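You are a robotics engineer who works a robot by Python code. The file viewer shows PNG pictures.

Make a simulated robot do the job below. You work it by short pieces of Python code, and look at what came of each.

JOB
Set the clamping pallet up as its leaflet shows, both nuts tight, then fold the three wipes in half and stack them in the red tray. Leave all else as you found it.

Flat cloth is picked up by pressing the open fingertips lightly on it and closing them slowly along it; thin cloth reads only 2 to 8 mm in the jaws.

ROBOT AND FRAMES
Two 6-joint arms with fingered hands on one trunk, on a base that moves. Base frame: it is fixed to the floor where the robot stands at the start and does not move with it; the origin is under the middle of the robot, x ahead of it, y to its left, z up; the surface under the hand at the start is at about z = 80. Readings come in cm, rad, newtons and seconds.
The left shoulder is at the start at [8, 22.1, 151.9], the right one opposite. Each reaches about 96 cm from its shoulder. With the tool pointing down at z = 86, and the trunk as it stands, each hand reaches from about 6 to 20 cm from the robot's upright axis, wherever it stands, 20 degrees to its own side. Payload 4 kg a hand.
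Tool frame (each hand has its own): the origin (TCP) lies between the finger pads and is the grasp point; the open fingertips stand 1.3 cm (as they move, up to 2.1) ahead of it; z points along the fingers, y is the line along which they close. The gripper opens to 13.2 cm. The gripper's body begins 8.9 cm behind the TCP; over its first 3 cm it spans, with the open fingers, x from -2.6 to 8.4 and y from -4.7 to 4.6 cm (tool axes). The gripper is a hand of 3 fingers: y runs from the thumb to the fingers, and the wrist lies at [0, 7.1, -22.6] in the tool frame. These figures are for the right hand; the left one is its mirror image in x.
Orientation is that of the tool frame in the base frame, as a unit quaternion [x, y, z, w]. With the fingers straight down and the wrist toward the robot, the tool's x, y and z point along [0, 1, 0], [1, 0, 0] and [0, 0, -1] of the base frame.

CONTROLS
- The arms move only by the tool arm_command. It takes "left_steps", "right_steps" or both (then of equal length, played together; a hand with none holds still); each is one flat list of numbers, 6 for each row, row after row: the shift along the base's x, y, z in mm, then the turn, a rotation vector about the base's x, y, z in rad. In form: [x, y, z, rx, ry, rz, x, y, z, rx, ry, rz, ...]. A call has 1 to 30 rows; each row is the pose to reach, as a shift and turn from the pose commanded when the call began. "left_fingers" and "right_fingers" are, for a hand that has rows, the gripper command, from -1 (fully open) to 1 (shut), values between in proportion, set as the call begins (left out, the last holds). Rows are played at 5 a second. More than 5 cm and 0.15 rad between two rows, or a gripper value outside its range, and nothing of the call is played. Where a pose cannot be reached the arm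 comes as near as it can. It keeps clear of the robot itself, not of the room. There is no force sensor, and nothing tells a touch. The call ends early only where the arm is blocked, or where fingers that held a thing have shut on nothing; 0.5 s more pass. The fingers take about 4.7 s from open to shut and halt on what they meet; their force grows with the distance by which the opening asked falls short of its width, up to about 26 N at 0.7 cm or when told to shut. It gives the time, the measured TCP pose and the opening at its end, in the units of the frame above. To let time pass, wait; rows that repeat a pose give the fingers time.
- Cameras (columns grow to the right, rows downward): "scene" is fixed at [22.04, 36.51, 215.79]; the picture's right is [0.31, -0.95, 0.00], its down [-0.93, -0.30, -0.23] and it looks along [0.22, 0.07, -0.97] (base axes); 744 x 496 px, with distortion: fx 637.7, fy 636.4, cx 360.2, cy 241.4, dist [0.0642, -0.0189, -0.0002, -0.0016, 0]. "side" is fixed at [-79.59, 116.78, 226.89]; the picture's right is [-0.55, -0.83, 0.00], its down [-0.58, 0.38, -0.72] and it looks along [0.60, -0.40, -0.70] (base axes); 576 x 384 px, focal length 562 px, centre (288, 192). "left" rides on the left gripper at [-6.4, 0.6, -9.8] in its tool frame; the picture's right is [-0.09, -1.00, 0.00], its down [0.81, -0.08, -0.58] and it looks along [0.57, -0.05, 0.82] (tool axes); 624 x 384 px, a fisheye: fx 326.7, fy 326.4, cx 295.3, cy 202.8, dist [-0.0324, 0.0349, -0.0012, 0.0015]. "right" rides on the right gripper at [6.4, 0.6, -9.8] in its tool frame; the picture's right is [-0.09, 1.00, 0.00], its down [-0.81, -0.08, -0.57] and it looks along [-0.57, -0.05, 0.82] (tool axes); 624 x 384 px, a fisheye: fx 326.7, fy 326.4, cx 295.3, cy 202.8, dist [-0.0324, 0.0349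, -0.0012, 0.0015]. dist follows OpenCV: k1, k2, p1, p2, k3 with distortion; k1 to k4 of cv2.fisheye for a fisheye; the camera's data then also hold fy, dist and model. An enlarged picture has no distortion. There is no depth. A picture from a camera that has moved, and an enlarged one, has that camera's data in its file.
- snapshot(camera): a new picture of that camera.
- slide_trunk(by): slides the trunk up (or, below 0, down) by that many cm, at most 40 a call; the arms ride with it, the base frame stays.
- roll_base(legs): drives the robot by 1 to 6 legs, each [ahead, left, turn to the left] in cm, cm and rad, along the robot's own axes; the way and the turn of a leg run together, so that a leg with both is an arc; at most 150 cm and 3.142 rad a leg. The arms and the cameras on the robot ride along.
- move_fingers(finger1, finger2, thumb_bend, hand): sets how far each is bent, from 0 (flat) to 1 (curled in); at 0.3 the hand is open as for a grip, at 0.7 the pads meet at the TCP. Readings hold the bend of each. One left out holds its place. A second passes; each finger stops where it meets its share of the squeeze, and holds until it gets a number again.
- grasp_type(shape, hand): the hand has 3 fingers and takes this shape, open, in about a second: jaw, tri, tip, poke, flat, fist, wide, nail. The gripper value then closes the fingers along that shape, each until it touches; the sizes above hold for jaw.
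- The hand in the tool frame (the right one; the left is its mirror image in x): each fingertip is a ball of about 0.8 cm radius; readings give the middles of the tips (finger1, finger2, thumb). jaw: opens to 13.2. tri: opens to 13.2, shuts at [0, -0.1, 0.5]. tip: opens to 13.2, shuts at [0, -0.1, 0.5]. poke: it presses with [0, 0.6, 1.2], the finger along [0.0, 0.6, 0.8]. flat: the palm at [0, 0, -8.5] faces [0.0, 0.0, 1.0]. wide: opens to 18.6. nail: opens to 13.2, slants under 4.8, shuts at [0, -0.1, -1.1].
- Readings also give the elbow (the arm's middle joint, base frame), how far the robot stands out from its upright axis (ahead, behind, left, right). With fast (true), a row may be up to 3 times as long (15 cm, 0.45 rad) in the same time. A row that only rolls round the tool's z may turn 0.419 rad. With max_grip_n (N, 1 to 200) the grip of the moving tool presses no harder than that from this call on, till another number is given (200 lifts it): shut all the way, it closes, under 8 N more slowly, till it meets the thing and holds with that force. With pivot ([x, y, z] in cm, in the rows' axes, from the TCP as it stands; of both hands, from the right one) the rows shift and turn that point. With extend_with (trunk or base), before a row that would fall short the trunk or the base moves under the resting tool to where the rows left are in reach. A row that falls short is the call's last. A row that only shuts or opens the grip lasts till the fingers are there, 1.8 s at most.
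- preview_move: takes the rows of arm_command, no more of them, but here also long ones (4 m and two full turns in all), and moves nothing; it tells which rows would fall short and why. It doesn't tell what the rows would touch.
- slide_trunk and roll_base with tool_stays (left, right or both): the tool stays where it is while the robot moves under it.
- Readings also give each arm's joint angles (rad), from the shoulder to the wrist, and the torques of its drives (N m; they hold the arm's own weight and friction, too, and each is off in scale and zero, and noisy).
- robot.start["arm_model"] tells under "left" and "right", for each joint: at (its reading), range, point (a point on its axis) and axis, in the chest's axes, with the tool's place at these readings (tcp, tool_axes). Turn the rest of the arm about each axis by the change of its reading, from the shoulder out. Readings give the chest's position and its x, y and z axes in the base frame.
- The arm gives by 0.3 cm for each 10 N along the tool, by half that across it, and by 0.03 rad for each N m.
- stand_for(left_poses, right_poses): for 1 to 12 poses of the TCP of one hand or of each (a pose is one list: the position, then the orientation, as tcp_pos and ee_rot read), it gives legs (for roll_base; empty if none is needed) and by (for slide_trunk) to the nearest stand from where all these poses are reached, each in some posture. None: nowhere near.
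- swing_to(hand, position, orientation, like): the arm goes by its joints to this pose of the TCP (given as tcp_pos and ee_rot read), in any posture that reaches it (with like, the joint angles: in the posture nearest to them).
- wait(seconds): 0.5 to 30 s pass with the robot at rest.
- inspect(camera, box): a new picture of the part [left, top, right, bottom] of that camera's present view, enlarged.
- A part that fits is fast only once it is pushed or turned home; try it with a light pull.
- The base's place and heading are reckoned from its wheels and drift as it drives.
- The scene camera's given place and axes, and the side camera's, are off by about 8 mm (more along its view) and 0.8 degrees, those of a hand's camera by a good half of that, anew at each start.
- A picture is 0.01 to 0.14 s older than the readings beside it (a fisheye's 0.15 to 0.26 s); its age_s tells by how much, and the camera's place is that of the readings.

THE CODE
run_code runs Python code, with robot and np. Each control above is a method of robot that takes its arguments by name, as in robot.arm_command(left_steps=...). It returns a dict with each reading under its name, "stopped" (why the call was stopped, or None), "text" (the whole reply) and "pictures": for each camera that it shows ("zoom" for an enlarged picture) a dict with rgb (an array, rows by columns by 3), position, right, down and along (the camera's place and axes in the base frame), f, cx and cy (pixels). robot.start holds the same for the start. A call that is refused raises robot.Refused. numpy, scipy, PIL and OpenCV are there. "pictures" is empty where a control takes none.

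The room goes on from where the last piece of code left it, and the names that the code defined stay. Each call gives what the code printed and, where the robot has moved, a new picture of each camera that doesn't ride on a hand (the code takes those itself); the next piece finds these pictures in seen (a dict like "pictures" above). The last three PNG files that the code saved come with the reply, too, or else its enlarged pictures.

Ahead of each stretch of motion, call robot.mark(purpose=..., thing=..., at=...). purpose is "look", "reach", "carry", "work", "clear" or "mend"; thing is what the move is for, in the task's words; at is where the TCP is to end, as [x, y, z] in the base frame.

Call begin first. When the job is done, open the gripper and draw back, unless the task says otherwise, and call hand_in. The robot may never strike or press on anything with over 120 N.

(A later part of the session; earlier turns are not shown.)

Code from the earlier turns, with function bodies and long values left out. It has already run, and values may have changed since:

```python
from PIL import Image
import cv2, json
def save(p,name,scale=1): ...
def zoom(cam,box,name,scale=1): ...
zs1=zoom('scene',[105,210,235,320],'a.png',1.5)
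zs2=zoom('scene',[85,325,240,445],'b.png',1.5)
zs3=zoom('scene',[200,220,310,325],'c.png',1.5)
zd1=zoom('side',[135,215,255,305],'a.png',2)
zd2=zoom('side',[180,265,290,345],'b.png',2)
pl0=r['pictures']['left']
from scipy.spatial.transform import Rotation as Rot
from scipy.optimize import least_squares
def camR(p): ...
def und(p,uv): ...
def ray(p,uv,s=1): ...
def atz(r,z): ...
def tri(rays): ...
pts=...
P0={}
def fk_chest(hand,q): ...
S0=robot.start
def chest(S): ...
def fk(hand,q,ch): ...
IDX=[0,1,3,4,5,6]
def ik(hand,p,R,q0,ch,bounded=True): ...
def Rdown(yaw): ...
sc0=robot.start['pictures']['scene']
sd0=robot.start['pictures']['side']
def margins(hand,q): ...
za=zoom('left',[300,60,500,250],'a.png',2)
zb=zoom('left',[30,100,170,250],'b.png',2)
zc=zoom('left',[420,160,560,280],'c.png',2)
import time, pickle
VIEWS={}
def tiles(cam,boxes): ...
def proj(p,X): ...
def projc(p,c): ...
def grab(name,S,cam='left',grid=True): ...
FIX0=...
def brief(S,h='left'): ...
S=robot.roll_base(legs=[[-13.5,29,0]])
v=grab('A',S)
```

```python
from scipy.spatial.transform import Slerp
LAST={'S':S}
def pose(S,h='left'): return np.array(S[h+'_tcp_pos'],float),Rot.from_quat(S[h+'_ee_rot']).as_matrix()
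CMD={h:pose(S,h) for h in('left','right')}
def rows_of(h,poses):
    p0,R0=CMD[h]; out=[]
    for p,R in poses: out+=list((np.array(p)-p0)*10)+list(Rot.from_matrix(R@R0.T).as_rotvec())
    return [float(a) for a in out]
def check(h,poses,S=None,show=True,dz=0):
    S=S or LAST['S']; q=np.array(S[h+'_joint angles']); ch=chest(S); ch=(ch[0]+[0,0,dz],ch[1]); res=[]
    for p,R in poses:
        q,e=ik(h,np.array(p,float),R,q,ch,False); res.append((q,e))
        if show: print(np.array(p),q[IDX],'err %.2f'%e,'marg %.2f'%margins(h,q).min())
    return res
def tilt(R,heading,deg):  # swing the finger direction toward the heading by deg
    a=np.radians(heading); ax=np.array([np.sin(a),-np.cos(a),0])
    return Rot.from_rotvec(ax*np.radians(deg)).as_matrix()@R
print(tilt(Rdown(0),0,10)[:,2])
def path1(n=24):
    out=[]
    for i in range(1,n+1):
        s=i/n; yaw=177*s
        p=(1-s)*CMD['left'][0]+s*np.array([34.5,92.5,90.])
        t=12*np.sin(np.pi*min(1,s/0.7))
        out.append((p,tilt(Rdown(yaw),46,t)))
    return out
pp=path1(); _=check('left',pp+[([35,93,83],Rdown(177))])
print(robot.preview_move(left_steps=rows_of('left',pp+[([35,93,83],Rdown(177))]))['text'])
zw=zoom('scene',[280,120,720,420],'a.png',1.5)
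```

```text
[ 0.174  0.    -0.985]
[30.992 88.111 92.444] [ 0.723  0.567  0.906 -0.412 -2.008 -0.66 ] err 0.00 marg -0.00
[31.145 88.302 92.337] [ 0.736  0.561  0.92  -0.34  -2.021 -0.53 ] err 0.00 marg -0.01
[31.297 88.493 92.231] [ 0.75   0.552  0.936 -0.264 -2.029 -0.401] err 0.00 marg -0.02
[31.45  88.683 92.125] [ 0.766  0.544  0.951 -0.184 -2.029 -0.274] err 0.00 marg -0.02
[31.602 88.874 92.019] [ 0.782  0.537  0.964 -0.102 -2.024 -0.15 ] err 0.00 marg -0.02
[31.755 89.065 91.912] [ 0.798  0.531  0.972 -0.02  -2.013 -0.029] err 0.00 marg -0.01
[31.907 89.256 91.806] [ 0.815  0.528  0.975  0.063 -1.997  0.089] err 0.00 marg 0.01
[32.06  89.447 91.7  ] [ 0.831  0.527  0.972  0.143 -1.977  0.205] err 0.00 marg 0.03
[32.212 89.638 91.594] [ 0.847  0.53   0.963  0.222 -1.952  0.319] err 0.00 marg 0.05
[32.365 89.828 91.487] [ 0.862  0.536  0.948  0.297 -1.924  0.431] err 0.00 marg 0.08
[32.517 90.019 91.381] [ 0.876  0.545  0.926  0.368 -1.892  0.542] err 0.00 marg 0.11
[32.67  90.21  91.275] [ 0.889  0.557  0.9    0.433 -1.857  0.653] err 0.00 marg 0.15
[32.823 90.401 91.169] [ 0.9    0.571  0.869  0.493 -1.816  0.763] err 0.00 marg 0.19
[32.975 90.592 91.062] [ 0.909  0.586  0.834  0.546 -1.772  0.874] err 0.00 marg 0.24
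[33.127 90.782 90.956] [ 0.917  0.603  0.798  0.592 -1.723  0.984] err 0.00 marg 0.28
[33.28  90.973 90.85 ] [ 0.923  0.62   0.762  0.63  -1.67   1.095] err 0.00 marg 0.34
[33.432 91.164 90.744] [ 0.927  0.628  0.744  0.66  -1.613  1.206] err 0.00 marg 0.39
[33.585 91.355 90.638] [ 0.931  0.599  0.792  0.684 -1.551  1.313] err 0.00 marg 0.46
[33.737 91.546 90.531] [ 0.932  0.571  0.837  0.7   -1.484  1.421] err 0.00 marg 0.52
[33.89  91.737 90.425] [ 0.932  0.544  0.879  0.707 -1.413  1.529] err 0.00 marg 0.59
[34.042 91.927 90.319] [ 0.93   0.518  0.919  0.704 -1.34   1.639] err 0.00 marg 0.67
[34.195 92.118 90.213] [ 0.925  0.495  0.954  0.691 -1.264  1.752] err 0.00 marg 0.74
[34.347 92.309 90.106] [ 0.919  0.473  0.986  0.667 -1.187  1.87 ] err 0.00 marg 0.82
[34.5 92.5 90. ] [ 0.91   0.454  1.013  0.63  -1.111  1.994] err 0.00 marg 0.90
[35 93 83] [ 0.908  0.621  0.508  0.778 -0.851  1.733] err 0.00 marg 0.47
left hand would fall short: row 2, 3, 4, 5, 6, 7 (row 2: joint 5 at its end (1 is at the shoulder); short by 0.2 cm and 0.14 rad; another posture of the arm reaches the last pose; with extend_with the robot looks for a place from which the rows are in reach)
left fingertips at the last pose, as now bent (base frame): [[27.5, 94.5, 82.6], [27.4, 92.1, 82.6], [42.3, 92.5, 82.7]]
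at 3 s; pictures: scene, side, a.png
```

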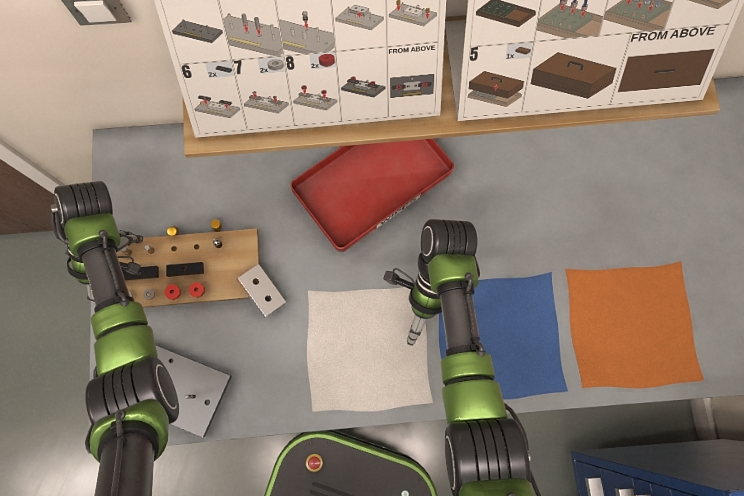

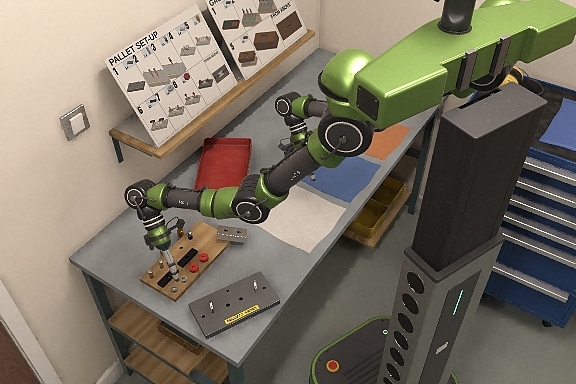

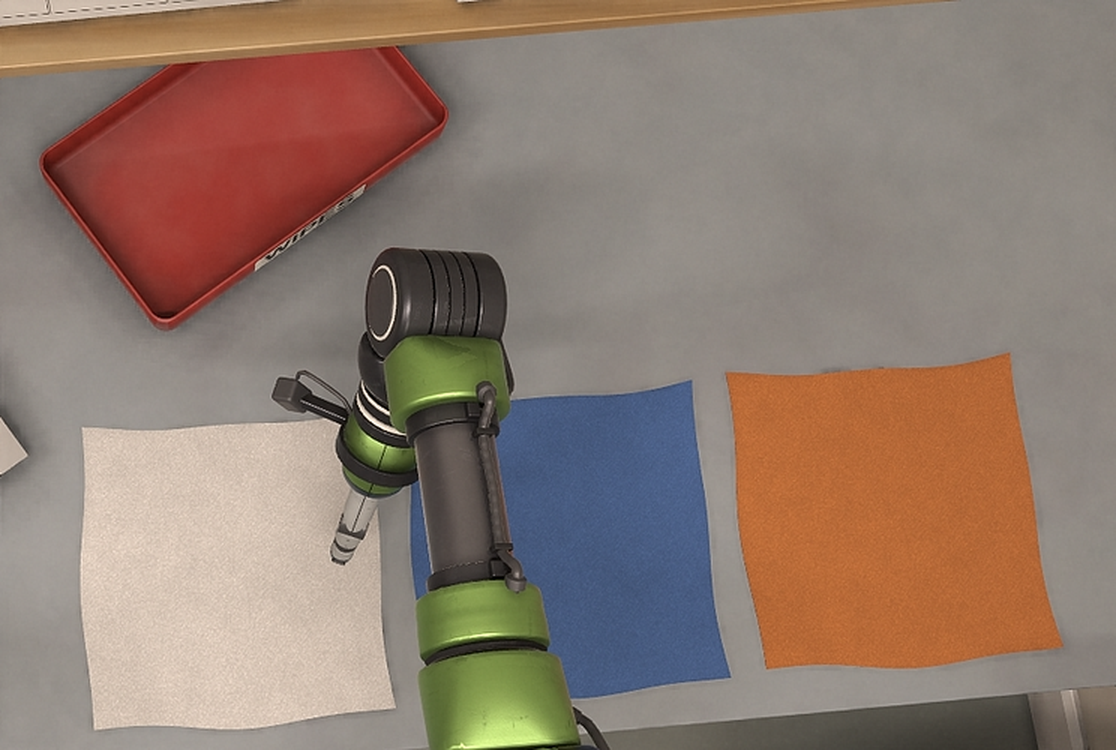

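```python
def gval(w): return float(np.clip(1-2*w/13.2,-1,1))
LOG=[]
def go(poses,h='left',w=None,g=None,quiet=False,**kw):
    a={h+'_steps':rows_of(h,poses)}
    if w is not None: a[h+'_fingers']=gval(w)
    if g is not None: a[h+'_fingers']=g
    S=robot.arm_command(**a,**kw); LAST['S']=S
    CMD[h]=(np.array(poses[-1][0],float),np.array(poses[-1][1]))
    p,R=pose(S,h)
    LOG.append((h,CMD[h],{k:v for k,v in S.items() if k!='pictures'}))
    if not quiet:
        print('t',S['time_s'],'stop',S['stopped'],'pos',p,'dp',p-CMD[h][0],'dR',Rot.from_matrix(R@CMD[h][1].T).as_rotvec(),'w',S[h+'_width'],'chestz',S['chest position'][2])
        print('   q',S[h+'_joint angles'],'tq',S[h+'_joint torques'],'tips',S[h+'_fingertips'])
    if S['stopped']: print(S['text'])
    return S
def path1(n=24):
    out=[]
    for i in range(1,n+1):
        s=i/n; yaw=177*s
        p=(1-s)*CMD['left'][0]+s*np.array([34.5,92.5,90.])
        t=np.interp(s,[0,0.125,0.25,0.4,0.55,0.8,1],[0,10,17,19,15,4,0])
        out.append((p,tilt(Rdown(yaw),46,t)))
    return out
pp=path1(); r_=check('left',pp,show=False); print([round(q[5],2) for q,e in r_])
R_=[CMD['left'][1]]+[R for p,R in pp]; print(max(Rot.from_matrix(a@b.T).magnitude() for a,b in zip(R_[1:],R_[:-1])))
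pv=robot.preview_move(left_steps=rows_of('left',pp))['text']; print(pv)
if 'short' not in pv.split('\n')[0] or 'no row' in pv:
    robot.mark(purpose='reach',thing='first dowel',at=[35,93,83])
    S=go(pp[:13],w=3.4)
    v=grab('B',S); save(v['full'],'a.png',2)
```

```text
[np.float64(-2.0), np.float64(-2.01), np.float64(-2.01), np.float64(-2.0), np.float64(-1.99), np.float64(-1.97), np.float64(-1.95), np.float64(-1.93), np.float64(-1.9), np.float64(-1.87), np.float64(-1.84), np.float64(-1.81), np.float64(-1.77), np.float64(-1.73), np.float64(-1.69), np.float64(-1.64), np.float64(-1.58), np.float64(-1.52), np.float64(-1.46), np.float64(-1.39), np.float64(-1.32), np.float64(-1.25), np.float64(-1.18), np.float64(-1.11)]
0.14123843365344857
every row is in reach
left fingertips at the last pose, as now bent (base frame): [[27.0, 94.0, 89.6], [26.9, 91.6, 89.6], [41.8, 92.0, 89.7]]
t 6.2 stop None pos [32.73 90.47 91.12] dp [-0.093  0.069 -0.049] dR [-0.007  0.003  0.   ] w 3.46 chestz 151.86
   q [0.909, 0.449, 0.0, 1.075, 0.499, -1.785, 0.735] tq [1.18, 24.12, -1.26, 7.71, 0.26, -0.08, -0.03] tips [[-1.19, 2.48, 0.44], [1.18, 2.45, 0.57], [-0.02, -2.64, 0.41]]
grab B 11.9 s
at 6 s; pictures: scene, side, a.png
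```

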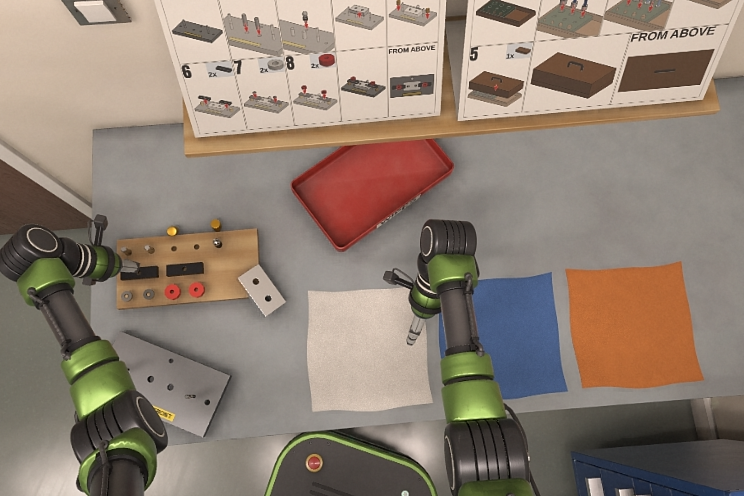

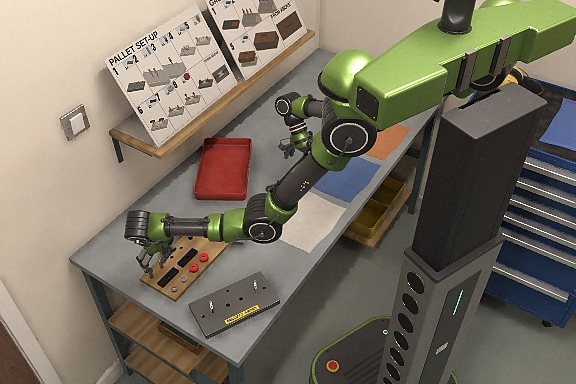

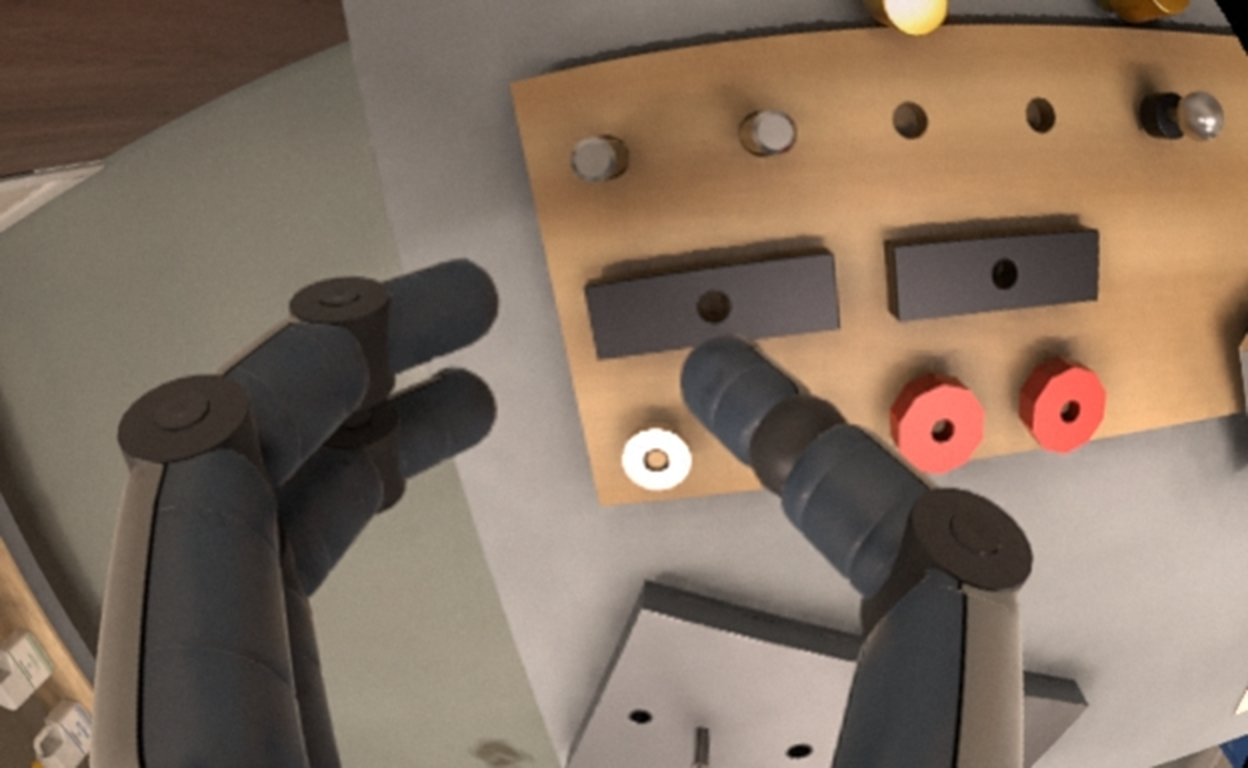

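```python
S=go(pp[13:])
v=grab('C',S); save(v['full'],'a.png',2)
for n in('A','B','C'):
    v=VIEWS[n]; print(n,v['R'].T@(v['full']['position']-v['p']),(v['R'].T@camR(v['full'])).T.ravel())
```

```text
t 9.0 stop None pos [34.52 92.52 89.98] dp [ 0.02  0.02 -0.02] dR [-0.001  0.001 -0.004] w 3.46 chestz 151.86
   q [0.911, 0.442, 0.0, 1.04, 0.628, -1.124, 1.998] tq [1.66, 25.3, -1.28, 7.54, 0.25, 0.1, -0.04] tips [[-1.19, 2.48, 0.44], [1.18, 2.45, 0.57], [-0.02, -2.64, 0.41]]
grab C 12.3 s
A [-6.475  0.538 -9.822] [-0.089 -0.996 -0.003  0.815 -0.071 -0.575  0.572 -0.054  0.818]
B [-6.351  0.504 -9.833] [-0.09  -0.996  0.001  0.814 -0.074 -0.577  0.575 -0.051  0.817]
C [-6.32   0.643 -9.808] [-0.092 -0.996  0.002  0.814 -0.076 -0.575  0.573 -0.052  0.818]
at 9 s; pictures: scene, side, a.png
```

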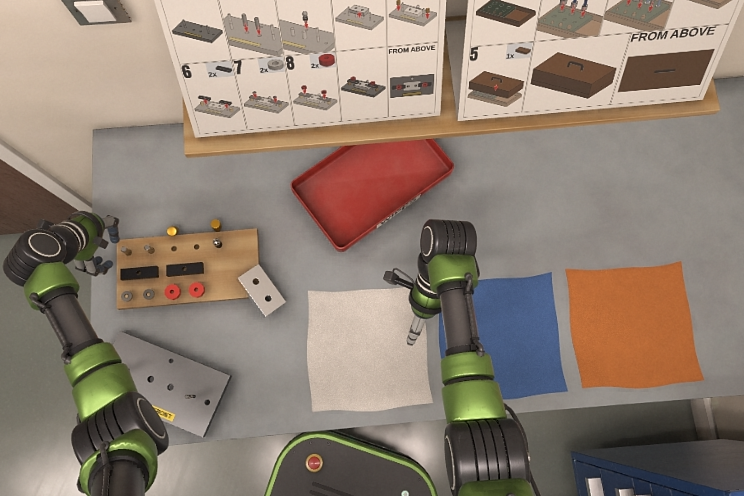

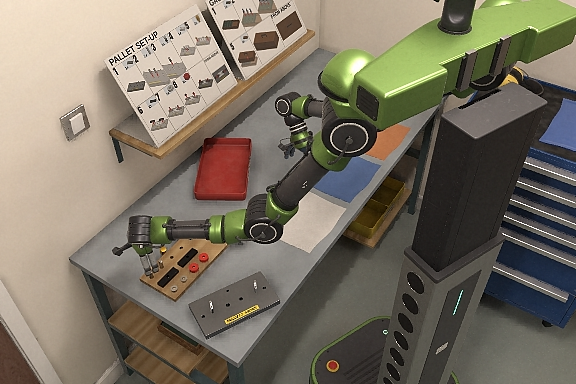

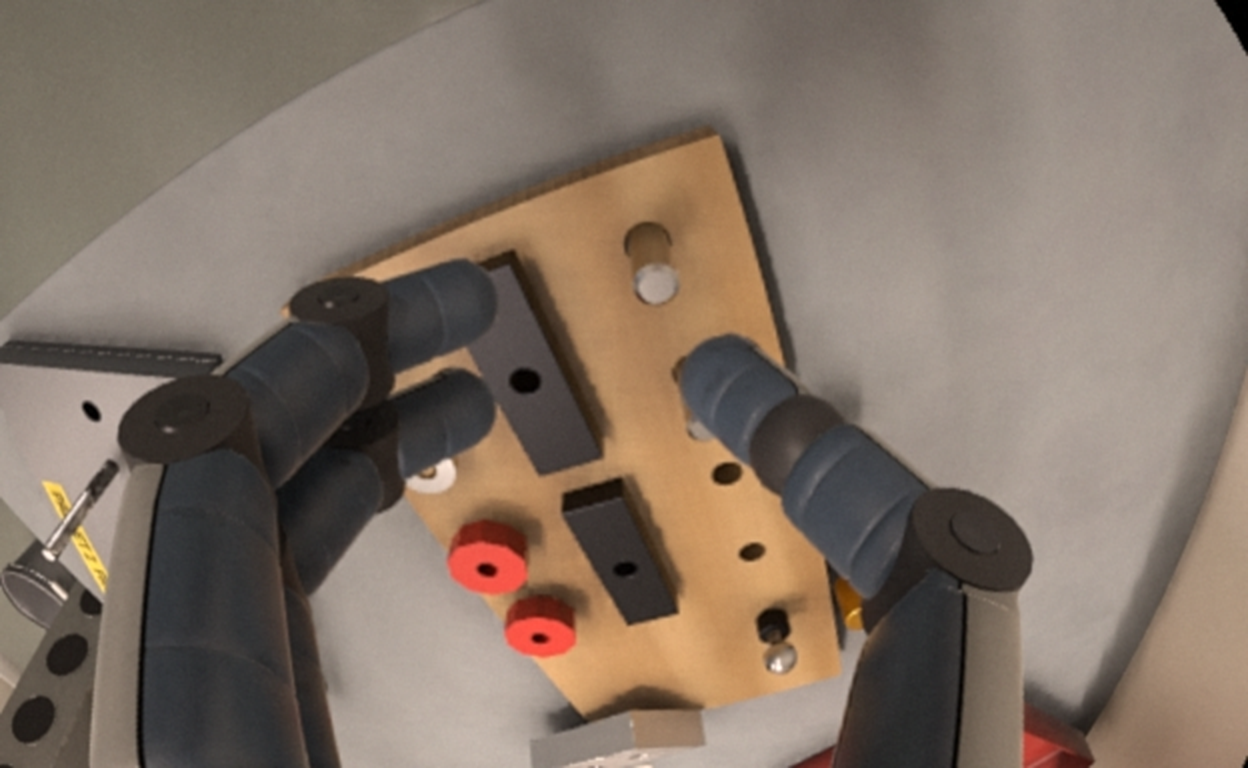

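```python
XN_t=np.array([-6.4,0.57,-9.82])
XN_R=Rot.from_matrix([VIEWS[n]['R'].T@camR(VIEWS[n]['full']) for n in('start','A','B','C')]).mean().as_matrix()
VIEWS['scene']=dict(full=sc0,tiles=FIX0['scene']+[zs1,zs2,zs3],cam='scene')
VIEWS['side']=dict(full=sd0,tiles=FIX0['side']+[zd1,zd2],cam='side')
OBS={}   # (view,name)->(unit ray in camera frame, sigma rad)
def addpx(view,name,p,uv,s,sig):
    d=und(p,(np.array(uv,float)+0.5)/s-0.5)[0]; OBS[(view,name)]=(d/np.linalg.norm(d),sig/s/p['f'])
for k,v in pts.items():
    for p,uv,s in v:
        vn='start' if p is pl0 else ('scene' if p['position'][2]<220 else 'side')
        addpx(vn,k,p,uv,s,2.0)
man={'A':dict(bh3=(316,50),dow2=(341,205),dow1=(406,338),st1=(528,201),w1=(697,230),w2=(659,95),bcA=(387,375),bcB=(770,266),br1=(204,102),hL=(1046,212),dL=(1113,13),pc1=(897,218),sL=(1175,189)),
'B':dict(dow1=(595,158),dow2=(773,132),bh3=(909,120),bh4=(1040,115),ball=(1201,116),st1=(713,306),st2=(1003,274),w1=(656,459),n1=(942,430),n2=(1070,410),bcA=(511,83),bcB=(603,505),hL=(640,716),dL=(799,751),pc1=(643,609),pc2=(1088,703)),
'C':dict(dow1=(657,285),bh3=(726,473),bh4=(751,551),ball=(780,659),st1=(525,380),st2=(625,569),n1=(486,569),n2=(539,638),bcA=(720,136),hL=(91,411),sL=(48,556),pc1=(220,375))}
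for vn,d in man.items():
    for k,uv in d.items(): addpx(vn,k,VIEWS[vn]['full'],uv,2,2.0)
PT={k:P0[k]-[0,0,3] for k in P0}
HE=np.zeros(6); DV={}; 
PLANES=[['bh3','bh4','bcA','bcB'],['hL','hR','dL','dR','hB','pc1','pc2','pc3','pc4'],['st1','st2'],['n1','n2'],['sL','sR']]
TOBS=[]  # (point in tool frame, unit ray in camera frame, sigma)
def told(v):   # told tool pose, averaged from the camera's place and the reading
    Rc=camR(v['full']); R1=Rc@XN_R.T; p1=v['full']['position']-R1@XN_t
    return p1,R1
def campose(vn,he=None,dv=None):
    v=VIEWS[vn]; he=HE if he is None else he; dv=DV.get(vn,np.zeros(6)) if dv is None else dv
    if v['cam']!='left':
        return np.array(v['full']['position'])+dv[:3],Rot.from_rotvec(dv[3:]).as_matrix()@camR(v['full'])
    p,R=told(v); R=Rot.from_rotvec(dv[3:]).as_matrix()@R; p=p+dv[:3]
    return p+R@(XN_t+he[:3]),R@Rot.from_rotvec(he[3:]).as_matrix()@XN_R
def vsig(vn):
    if VIEWS[vn]['cam']!='left': return np.array([1.2,1.2,1.5,.015,.015,.015])
    if vn=='start': return np.array([1,1,.06,.002,.002,.02])
    return np.array([.05,.05,.05,.002,.002,.002])
def BA(show=True):
    global HE
    from scipy.sparse import lil_matrix
    vs=sorted({k[0] for k in OBS}); ps=sorted({k[1] for k in OBS})
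    vi={n:i for i,n in enumerate(vs)}; pi={n:i for i,n in enumerate(ps)}
    keys=list(OBS); ov=np.array([vi[k[0]] for k in keys]); op=np.array([pi[k[1]] for k in keys])
    D=np.array([OBS[k][0] for k in keys]); sg=np.array([OBS[k][1] for k in keys])
    e1=np.cross(D,[0,1,0.]); e1/=np.linalg.norm(e1,axis=1)[:,None]; e2=np.cross(D,e1)
    VS=np.array([vsig(n) for n in vs]); Pinit=np.array([PT[n] for n in ps])
    hand=np.array([VIEWS[n]['cam']=='left' for n in vs])
    bp=np.array([told(VIEWS[n])[0] if h else VIEWS[n]['full']['position'] for n,h in zip(vs,hand)],float)
    bR=np.array([told(VIEWS[n])[1] if h else camR(VIEWS[n]['full']) for n,h in zip(vs,hand)])
    def unpack(x): return x[:6],x[6:6+6*len(vs)].reshape(-1,6),x[6+6*len(vs):].reshape(-1,3)
    def f(x,raw=False):
        he,dv,P=unpack(x)
        R=Rot.from_rotvec(dv[:,3:]).as_matrix()@bR; p=bp+dv[:,:3]
        Xr=Rot.from_rotvec(he[3:]).as_matrix()@XN_R; Xt=XN_t+he[:3]
        p=np.where(hand[:,None],p+R@Xt,p); R=np.where(hand[:,None,None],R@Xr,R)
        c=np.einsum('nji,nj->ni',R[ov],P[op]-p[ov]); dist=np.linalg.norm(c,axis=1); c/=dist[:,None]
        r=np.c_[(c*e1).sum(1),(c*e2).sum(1)]
        if raw: return r*dist[:,None],r/sg[:,None]
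        r=r/sg[:,None]; n=np.linalg.norm(r,axis=1)[:,None]; r=r/(1+(n/3)**2)**0.25
        out=[r.ravel(),(dv/VS).ravel(),he/np.array([.45,.45,.45,.008,.008,.008]),((P-Pinit)/20).ravel()]
        for pl in PLANES:
            z=np.array([P[pi[n],2] for n in pl if n in pi]); out.append((z-z.mean())/0.012)
        for X,d,s in TOBS:
            c=Xr.T@(X-Xt); out.append((c/np.linalg.norm(c)-d)/s)
        return np.concatenate(out)
    x0=np.r_[HE,np.array([DV.get(n,np.zeros(6)) for n in vs]).ravel(),Pinit.ravel()]
    s=least_squares(f,x0,x_scale='jac',method='trf',max_nfev=40)
    he,dv,P=unpack(s.x); HE=he.copy()
    cov=np.linalg.inv(s.jac.T@s.jac); sd=np.sqrt(np.diag(cov))
    for n in vs: DV[n]=dv[vi[n]].copy()
    for n in ps: PT[n]=P[pi[n]].copy()
    print('cost',round(s.cost,1),'n',len(keys),'HE',HE[:3],HE[3:]*1000,'sd',sd[:3],sd[3:6]*1000)
    r,rn=f(s.x,True)
    print('bad',[(k,round(float(np.linalg.norm(a))*10,2)) for k,a,b in zip(keys,r,rn) if np.linalg.norm(b)>3])
    if show:
        for n in vs: print(n,DV[n][:3],DV[n][3:]*1000)
        for n in ps: print(n,PT[n],sd[6+6*len(vs)+3*pi[n]:][:3])
BA()
```

```text
cost 28.8 n 118 HE [ 0.089 -0.059 -0.049] [ 1.989  1.813 -1.826] sd [0.073 0.074 0.258] [2.374 2.502 5.312]
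bad [(('C', 'pc1'), 8.68)]
A [ 0.004  0.026 -0.013] [ 0.413 -0.606  0.796]
B [ 0.019 -0.03   0.01 ] [-0.861  0.022 -1.274]
C [-0.025  0.007  0.005] [0.1   0.275 0.397]
scene [ 0.571 -0.787  1.087] [-1.182 -9.941 -0.938]
side [ 0.398 -0.403 -0.198] [ 4.206  1.913 -8.118]
start [ 0.115 -0.442 -0.004] [-0.15  -0.089 -0.226]
ball [43.702 74.203 84.375] [0.123 0.131 0.284]
bcA [37.943 95.357 81.669] [0.07  0.064 0.285]
bcB [24.157 89.469 81.67 ] [0.072 0.071 0.285]
bh3 [39.935 83.057 81.669] [0.081 0.08  0.285]
bh4 [41.828 78.642 81.67 ] [0.103 0.106 0.285]
br1 [43.104 84.286 83.658] [0.112 0.092 0.309]
br2 [47.504 76.079 83.678] [0.146 0.138 0.319]
dL [13.001 77.011 82.116] [0.15  0.136 0.283]
dR [12.744 72.615 82.115] [0.167 0.156 0.283]
dow1 [36.19  91.897 84.66 ] [0.056 0.052 0.281]
dow2 [38.037 87.491 84.69 ] [0.07  0.063 0.299]
hB [17.689 74.508 82.115] [0.141 0.135 0.283]
hL [13.521 85.211 82.116] [0.128 0.114 0.282]
hR [12.214 64.416 82.115] [0.199 0.192 0.283]
n1 [30.954 79.351 83.516] [0.079 0.087 0.282]
n2 [32.929 74.725 83.517] [0.099 0.111 0.282]
pc1 [20.115 86.823 82.114] [0.092 0.085 0.283]
pc2 [18.518 61.889 82.114] [0.187 0.19  0.283]
pc3 [ 5.588 62.73  82.114] [0.233 0.22  0.283]
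pc4 [ 7.185 87.691 82.114] [0.162 0.147 0.283]
sL [13.317 82.195 87.738] [0.135 0.12  0.274]
sR [12.376 67.411 87.738] [0.189 0.178 0.275]
st1 [32.626 87.7   82.892] [0.049 0.052 0.283]
st2 [36.356 78.936 82.893] [0.085 0.093 0.283]
w1 [27.235 88.118 82.98 ] [0.06  0.061 0.292]
w2 [29.028 83.96  82.948] [0.068 0.071 0.298]
wcA [37.687 66.942 85.396] [0.141 0.157 0.29 ]
wcB [32.041 58.929 83.676] [0.179 0.196 0.297]
wcC [36.366 56.164 82.207] [0.192 0.214 0.309]
wh1 [38.31  63.31  84.212] [0.158 0.176 0.296]
wh2 [35.809 59.769 83.432] [0.174 0.193 0.3  ]
at 9 s; pictures: none, as the robot has not moved
```

```python
from scipy.ndimage import map_coordinates,gaussian_filter,gaussian_filter1d
del OBS[('C','pc1')]
PIXOFF=0.5   # pixel index = projected coordinate - PIXOFF (to be checked)
def sample_c(vn,c,gain=False):
    """colours for camera-frame points c (N,3), from the sharpest tile that holds them"""
    v=VIEWS[vn]; N=len(c); out=np.zeros((N,3)); done=np.zeros(N,bool)
    cand=[]
    for t in v['tiles']:
        uv=projc(t,c)-PIXOFF; H,W=t['rgb'].shape[:2]
        ok=(c[:,2]>0)&(uv[:,0]>=1)&(uv[:,0]<W-2)&(uv[:,1]>=1)&(uv[:,1]<H-2)
        if ok.any(): cand.append((-round(ok.mean(),2),-t['f'],len(cand),t,uv,ok))
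    cand.sort(key=lambda a:a[:3])
    uv=projc(v['full'],c)-PIXOFF; cand.append((0,0,0,v['full'],uv,np.ones(N,bool)))
    for _,_,_,t,uv,ok in cand:
        m=ok&~done
        if not m.any(): continue
        val=np.stack([map_coordinates(t['rgb'][...,k].astype(np.float32),[uv[:,1],uv[:,0]],order=1,mode='nearest') for k in range(3)],1)
        both=ok&done
        g=(np.median(out[both],0)+1)/(np.median(val[both],0)+1) if both.sum()>50 else 1
        out[m]=(val*g)[m]; done|=m
        if done.all(): break
    return out
def w2c(vn,X): p,R=campose(vn); return (np.array(X,float).reshape(-1,3)-p)@R
def t2c(X): return (np.array(X,float).reshape(-1,3)-(XN_t+HE[:3]))@(Rot.from_rotvec(HE[3:]).as_matrix()@XN_R)
class Virt:
    def __init__(s,vn,cc,half,n=700):
        cc=np.array(cc,float).ravel(); z=cc/np.linalg.norm(cc); x=np.cross([0,1,0.],z); x/=np.linalg.norm(x); s.R=np.c_[x,np.cross(z,x),z]
        s.f=n/2/(half/np.linalg.norm(cc)); s.n=n; s.vn=vn
        u,v=np.meshgrid(np.arange(n)-n/2,np.arange(n)-n/2)
        d=np.c_[u.ravel()/s.f,v.ravel()/s.f,np.ones(n*n)]@s.R.T
        s.raw=np.clip(sample_c(vn,d),0,255).reshape(n,n,3).astype(np.uint8); s.im=s.raw.copy()
    def gamma(s,g): s.im=(255*(s.raw/255.)**g).astype(np.uint8); return s
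    def px(s,c): d=np.array(c).reshape(-1,3)@s.R; return d[:,:2]/d[:,2:]*s.f+s.n/2
    def dirc(s,uv): d=s.R@np.r_[(np.array(uv,float)-s.n/2)/s.f,1]; return d/np.linalg.norm(d)
    def dots(s,c,col=(0,255,0),r=1):
        for u in s.px(c): cv2.circle(s.im,(int(round(u[0]*16)),int(round(u[1]*16))),r*16,col,-1,cv2.LINE_AA,4)
    def text(s,t): cv2.putText(s.im,t,(4,16),cv2.FONT_HERSHEY_SIMPLEX,0.55,(0,255,255),1,cv2.LINE_AA)
def sphere_outline(cc,r,n=40):
    cc=np.ravel(cc); d=np.linalg.norm(cc); z=cc/d; x=np.cross([0,1,0.],z); x/=np.linalg.norm(x); y=np.cross(z,x); a=np.arange(n)*2*np.pi/n
    return cc+(r*d/np.sqrt(d*d-r*r))*(np.outer(np.cos(a),x)+np.outer(np.sin(a),y))
def sheet(ims,name,cols):
    h,w=ims[0].shape[:2]; rows=-(-len(ims)//cols); M=np.zeros((rows*h,cols*w,3),np.uint8)
    for i,a in enumerate(ims): M[i//cols*h:i//cols*h+h,i%cols*w:i%cols*w+w]=a
    Image.fromarray(M).save(name)
ims=[]
for vn in('B','A'):
    for tp in VIEWS[vn]['S']['left_fingertips']:
        V=Virt(vn,t2c(tp),1.6,420).gamma(0.6); V.dots(sphere_outline(t2c(tp),0.8)); V.text(vn+str(tp)); ims.append(V.im)
sheet(ims,'a.png',3)
# pixel convention check: same spot in the full picture and in the tiles
v=VIEWS['B']
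for off in(0,0.5):
    res=[]
    for k in('bh3','n1','st1','w1'):
        c=w2c('B',PT[k])[0]; PIXOFF=off
        a=Virt('B',c,1.5,200).raw.astype(np.float32).mean(2); T=v['tiles']; v['tiles']=[]
        b=Virt('B',c,1.5,200); v['tiles']=T
        a=gaussian_filter(a,3); bb=b.raw.astype(np.float32).mean(2)
        wm=np.eye(2,3,dtype=np.float32); cv2.findTransformECC(a,bb,wm,cv2.MOTION_TRANSLATION); res.append(wm[:,2]/b.f*326.7)
    print(off,np.array(res))
```

```text
0 [[-0.43  -0.76 ]
 [-0.559 -0.606]
 [-0.894 -0.573]
 [-0.711 -0.68 ]]
0.5 [[-0.117 -0.369]
 [-0.131 -0.22 ]
 [-0.47  -0.13 ]
 [-0.308 -0.276]]
at 9 s; pictures: a.png
```

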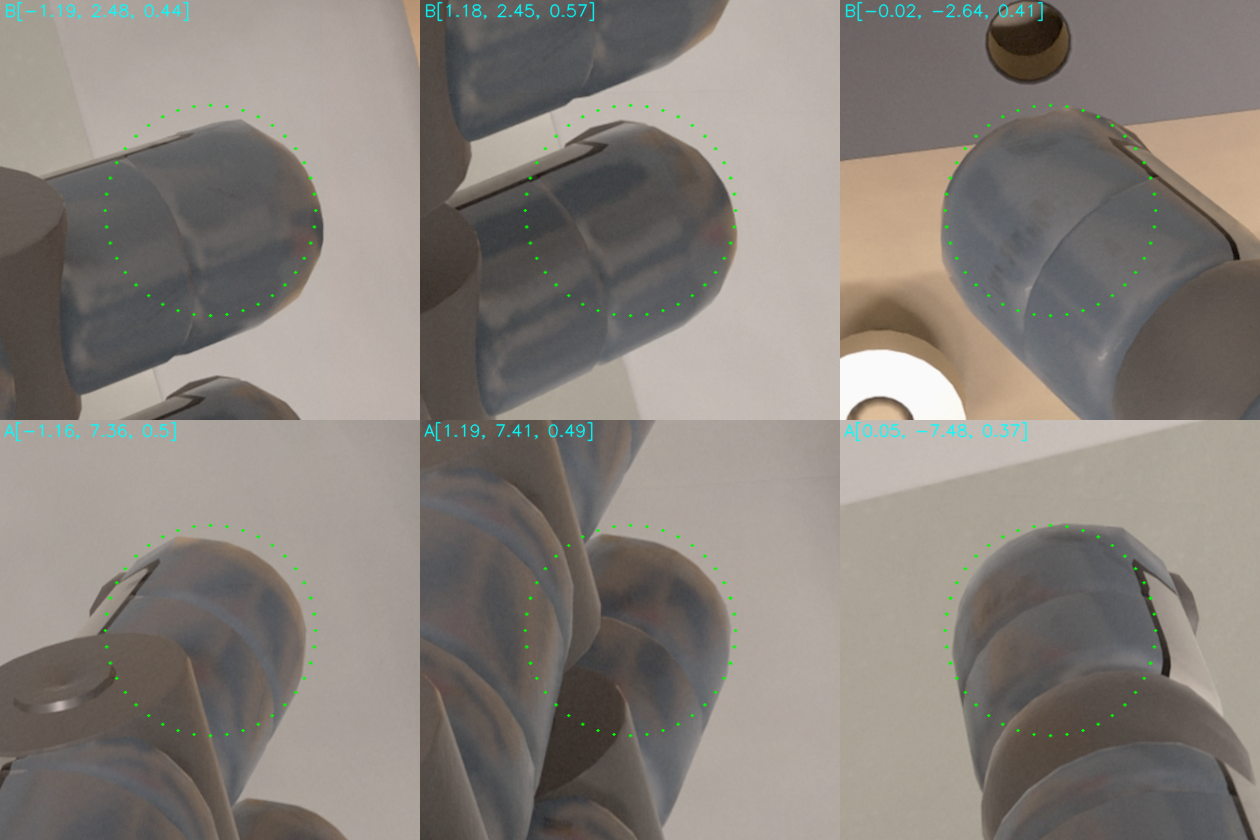

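```python
PIXOFF=0.5
meas={('B',0):(217,222),('B',1):(211,223),('B',2):(216,221),('A',0):(201,220),('A',1):(205,219),('A',2):(227,219)}
TOBS=[]
for (vn,i),uv in meas.items():
    tp=np.array(VIEWS[vn]['S']['left_fingertips'][i]); V=Virt(vn,t2c(tp),1.6,42)
    TOBS.append((tp,V.dirc(np.array(uv)/10),0.004))
def basis(nrm):
    n=np.array(nrm,float); n/=np.linalg.norm(n); a=np.cross([0,1,0.],n); a/=np.linalg.norm(a); return a,np.cross(n,a),n
def circ(C,r,nrm=(0,0,1),n=36):
    a,b,_=basis(nrm); t=np.arange(n)*2*np.pi/n; return np.array(C)+r*(np.outer(np.cos(t),a)+np.outer(np.sin(t),b))
def fitcirc(vn,C,r,nrm=(0,0,1),search=0.2,rtol=0.04,sphere=False,n=200,pol=0):
    C=np.array(C,float); cp,cR=campose(vn)
    if sphere: nrm=cp-C
    a,b,nn=basis(nrm); half=r+search+rtol+0.1; sc=n/2/half
    u,v=np.meshgrid((np.arange(n)-n/2)/sc,(np.arange(n)-n/2)/sc)
    X=C+u.reshape(-1,1)*a+v.reshape(-1,1)*b
    im=sample_c(vn,(X-cp)@cR).reshape(n,n,3).astype(np.float32)
    L=np.sqrt(np.clip(im,0,None)+4)
    sg=max(1.0,0.008*sc)
    gx=np.stack([gaussian_filter(L[...,k],sg,order=(0,1)) for k in range(3)],2); gy=np.stack([gaussian_filter(L[...,k],sg,order=(1,0)) for k in range(3)],2)
    t=np.arange(72)*2*np.pi/72; ct,st=np.cos(t),np.sin(t)
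    def G(cx,cy,rr,order=1):
        x=cx[...,None]+rr[...,None]*ct; y=cy[...,None]+rr[...,None]*st
        if order==0:
            xi=np.clip(np.round(x).astype(int),0,n-1); yi=np.clip(np.round(y).astype(int),0,n-1)
            g=gx[yi,xi]*ct[:,None]+gy[yi,xi]*st[:,None]
        else:
            g=np.stack([map_coordinates(gx[...,k],[y,x],order=1)*ct+map_coordinates(gy[...,k],[y,x],order=1)*st for k in range(3)],-1)
        m=np.linalg.norm(g,axis=-1)
        if pol: m=m*(pol*g.sum(-1)>0)
        return np.sqrt(m+1e-3).mean(-1)
    o=np.arange(-search*sc,search*sc+1,1.5); rs=np.arange((r-rtol)*sc,(r+rtol)*sc+0.5,1.0)
    cx,cy,rr=np.meshgrid(n/2+o,n/2+o,rs,indexing='ij'); s=G(cx,cy,rr,0); i=np.unravel_index(s.argmax(),s.shape)
    from scipy.optimize import minimize
    x0=np.array([cx[i],cy[i],rr[i]])
    res=minimize(lambda x:-G(np.array(x[0]),np.array(x[1]),np.array(x[2])),x0,method='Nelder-Mead',options=dict(initial_simplex=np.vstack([x0,x0+np.eye(3)]),xatol=0.05,fatol=1e-5))
    x=res.x; C2=C+(x[0]-n/2)/sc*a+(x[1]-n/2)/sc*b
    show=(255*(np.clip(im,0,255)/255)**0.75).astype(np.uint8).copy()
    for k in range(0,72,3): cv2.circle(show,(int((x[0]+x[2]*ct[k])*16),int((x[1]+x[2]*st[k])*16)),14,(0,255,0),-1,cv2.LINE_AA,4)
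    return C2,x[2]/sc,show
RAD=dict(bh3=.57,bh4=.57,st1=.5,st2=.5,n1=.44,n2=.44,w1=1.15,w2=1.15,dow1=.46,dow2=.46,ball=.8,br1=1.0,br2=1.0,hL=.55,hR=.55,dL=.65,dR=.65,hB=.45,wh1=.68,wh2=.68)
wn=np.cross(PT['wcB']-PT['wcA'],PT['wcC']-PT['wcB']); wn/=np.linalg.norm(wn)*np.sign(wn[2]); print(wn)
NRM=dict(wh1=wn,wh2=wn)
FIT={}
def measure(items,name='a.png',cols=8,search=0.15,rtol=0.05):
    ims=[]
    for vn,k in items:
        C,r,im=fitcirc(vn,PT[k],RAD[k],NRM.get(k,(0,0,1)),search=search,rtol=rtol,sphere=(k.startswith('ball')))
        FIT[(vn,k)]=(w2c(vn,C)[0],r)
        cv2.putText(im,f'{vn} {k} {r:.3f}',(2,14),cv2.FONT_HERSHEY_SIMPLEX,0.5,(0,255,255),1,cv2.LINE_AA); ims.append(im)
        print(vn,k,'r %.3f'%r,C-PT[k],end=' | ')
    sheet(ims,name,cols); print()
def accept(items,sig=None):
    for vn,k in items:
        c=FIT[(vn,k)][0]; d=np.linalg.norm(c)
        s=sig or (0.0007 if VIEWS[vn]['cam']=='left' else 0.00012)
        OBS[(vn,k)]=(c/d,s)
BA(False)
it1=[k for k in OBS if k[0] in('A','B','C','start') and k[1] in RAD]
it2=[k for k in OBS if k[0] in('scene','side') and k[1] in RAD]
measure(it1,'a.png',7); measure(it2,'b.png',7)
```

```text
[ 0.132 -0.296  0.946]
cost 13.6 n 117 HE [ 0.089 -0.006  0.119] [ 3.734  2.671 -1.958] sd [0.041 0.046 0.049] [2.132 2.439 3.523]
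bad []
start bh3 r 0.594 [-0.07   0.175  0.   ] | start bh4 r 0.595 [-0.078  0.141  0.   ] | start ball r 0.792 [-0.052  0.014  0.02 ] | start st1 r 0.458 [-0.097  0.188  0.   ] | start st2 r 0.468 [-0.075  0.132  0.   ] | start n1 r 0.421 [-0.111  0.163  0.   ] | start n2 r 0.426 [-0.108  0.149  0.   ] | start wh1 r 0.708 [-0.075  0.067  0.031] | start wh2 r 0.707 [-0.08   0.074  0.034] | start hR r 0.413 [-0.216  0.08   0.   ] | start dR r 0.634 [-0.216  0.14   0.   ] | A bh3 r 0.601 [-0.014  0.03   0.   ] | A dow2 r 0.454 [0.059 0.063 0.   ] | A dow1 r 0.456 [0.024 0.144 0.   ] | A st1 r 0.491 [0.005 0.023 0.   ] | A w1 r 1.109 [-0.047  0.046  0.   ] | A w2 r 1.109 [-0.071  0.039  0.   ] | A br1 r 0.958 [-0.124 -0.01   0.   ] | A hL r 0.557 [-0.087  0.036  0.   ] | A dL r 0.658 [-0.075  0.026  0.   ] | B dow1 r 0.455 [-0.075  0.025  0.   ] | B dow2 r 0.456 [-0.016 -0.048  0.   ] | B bh3 r 0.605 [-0.02 -0.05  0.  ] | B bh4 r 0.603 [-0.013 -0.078  0.   ] | B ball r 0.790 [-0.012 -0.014  0.008] | B st1 r 0.520 [-0.057 -0.058  0.   ] | B st2 r 0.517 [-0.035 -0.075  0.   ] | B w1 r 1.110 [-0.097 -0.062  0.   ] | B n1 r 0.431 [-0.053 -0.08   0.   ] | B n2 r 0.430 [-0.053 -0.09   0.   ] | B hL r 0.547 [-0.098 -0.079  0.   ] | B dL r 0.651 [-0.119 -0.118  0.   ] | C dow1 r 0.456 [ 0.038 -0.099  0.   ] | C bh3 r 0.602 [ 0.079 -0.086  0.   ] | C bh4 r 0.599 [ 0.089 -0.117  0.   ] | C ball r 0.792 [0.064 0.014 0.018] | C st1 r 0.516 [ 0.036 -0.076  0.   ] | C st2 r 0.480 [ 0.072 -0.091  0.   ] | C n1 r 0.427 [ 0.054 -0.089  0.   ] | C n2 r 0.425 [ 0.054 -0.094  0.   ] | C hL r 0.417 [ 0.101 -0.072  0.   ] | 
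scene dow1 r 0.452 [-0.019  0.04   0.   ] | side dow1 r 0.470 [ 0.093 -0.001  0.   ] | scene dow2 r 0.453 [0.011 0.007 0.   ] | side dow2 r 0.461 [ 0.101 -0.043  0.   ] | scene bh3 r 0.598 [-0.02  -0.037  0.   ] | side bh3 r 0.592 [-0.052 -0.009  0.   ] | scene bh4 r 0.599 [-0.032 -0.04   0.   ] | side bh4 r 0.587 [-0.064 -0.019  0.   ] | scene ball r 0.793 [-0.033 -0.049 -0.019] | side ball r 0.792 [-0.068  0.011 -0.062] | scene st1 r 0.499 [-0.032 -0.05   0.   ] | side st1 r 0.484 [-0.056 -0.027  0.   ] | scene st2 r 0.500 [-0.039 -0.035  0.   ] | side st2 r 0.478 [-0.063 -0.022  0.   ] | scene w1 r 1.101 [-0.02 -0.04  0.  ] | side w1 r 1.104 [-0.027 -0.018  0.   ] | scene w2 r 1.101 [-0.053 -0.017  0.   ] | side w2 r 1.100 [-0.034 -0.019  0.   ] | scene n1 r 0.426 [-0.019 -0.038  0.   ] | side n1 r 0.418 [-0.054 -0.01   0.   ] | scene n2 r 0.429 [-0.033 -0.019  0.   ] | side n2 r 0.420 [-0.071  0.016  0.   ] | scene br1 r 0.972 [-0.01  -0.042  0.   ] | side br1 r 1.020 [-0.078  0.041  0.   ] | scene br2 r 0.968 [-0.013 -0.006  0.   ] | side br2 r 0.981 [-0.074  0.014  0.   ] | scene wh1 r 0.689 [-0.025 -0.018 -0.002] | side wh1 r 0.673 [-0.165  0.053  0.039] | scene wh2 r 0.688 [-0.032 -0.014  0.   ] | side wh2 r 0.661 [-0.161  0.054  0.039] | scene hL r 0.567 [-0.033 -0.055  0.   ] | side hL r 0.548 [-0.072  0.012  0.   ] | scene hR r 0.572 [-0.051 -0.034  0.   ] | side hR r 0.538 [-0.08   0.006  0.   ] | scene dL r 0.669 [-0.027 -0.045  0.   ] | side dL r 0.646 [-0.067  0.009  0.   ] | scene dR r 0.671 [-0.049 -0.043  0.   ] | side dR r 0.647 [-0.085  0.     0.   ] | scene hB r 0.468 [-0.057 -0.051  0.   ] | side hB r 0.435 [-0.098 -0.     0.   ] |
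at 9 s; pictures: a.png, b.png
```

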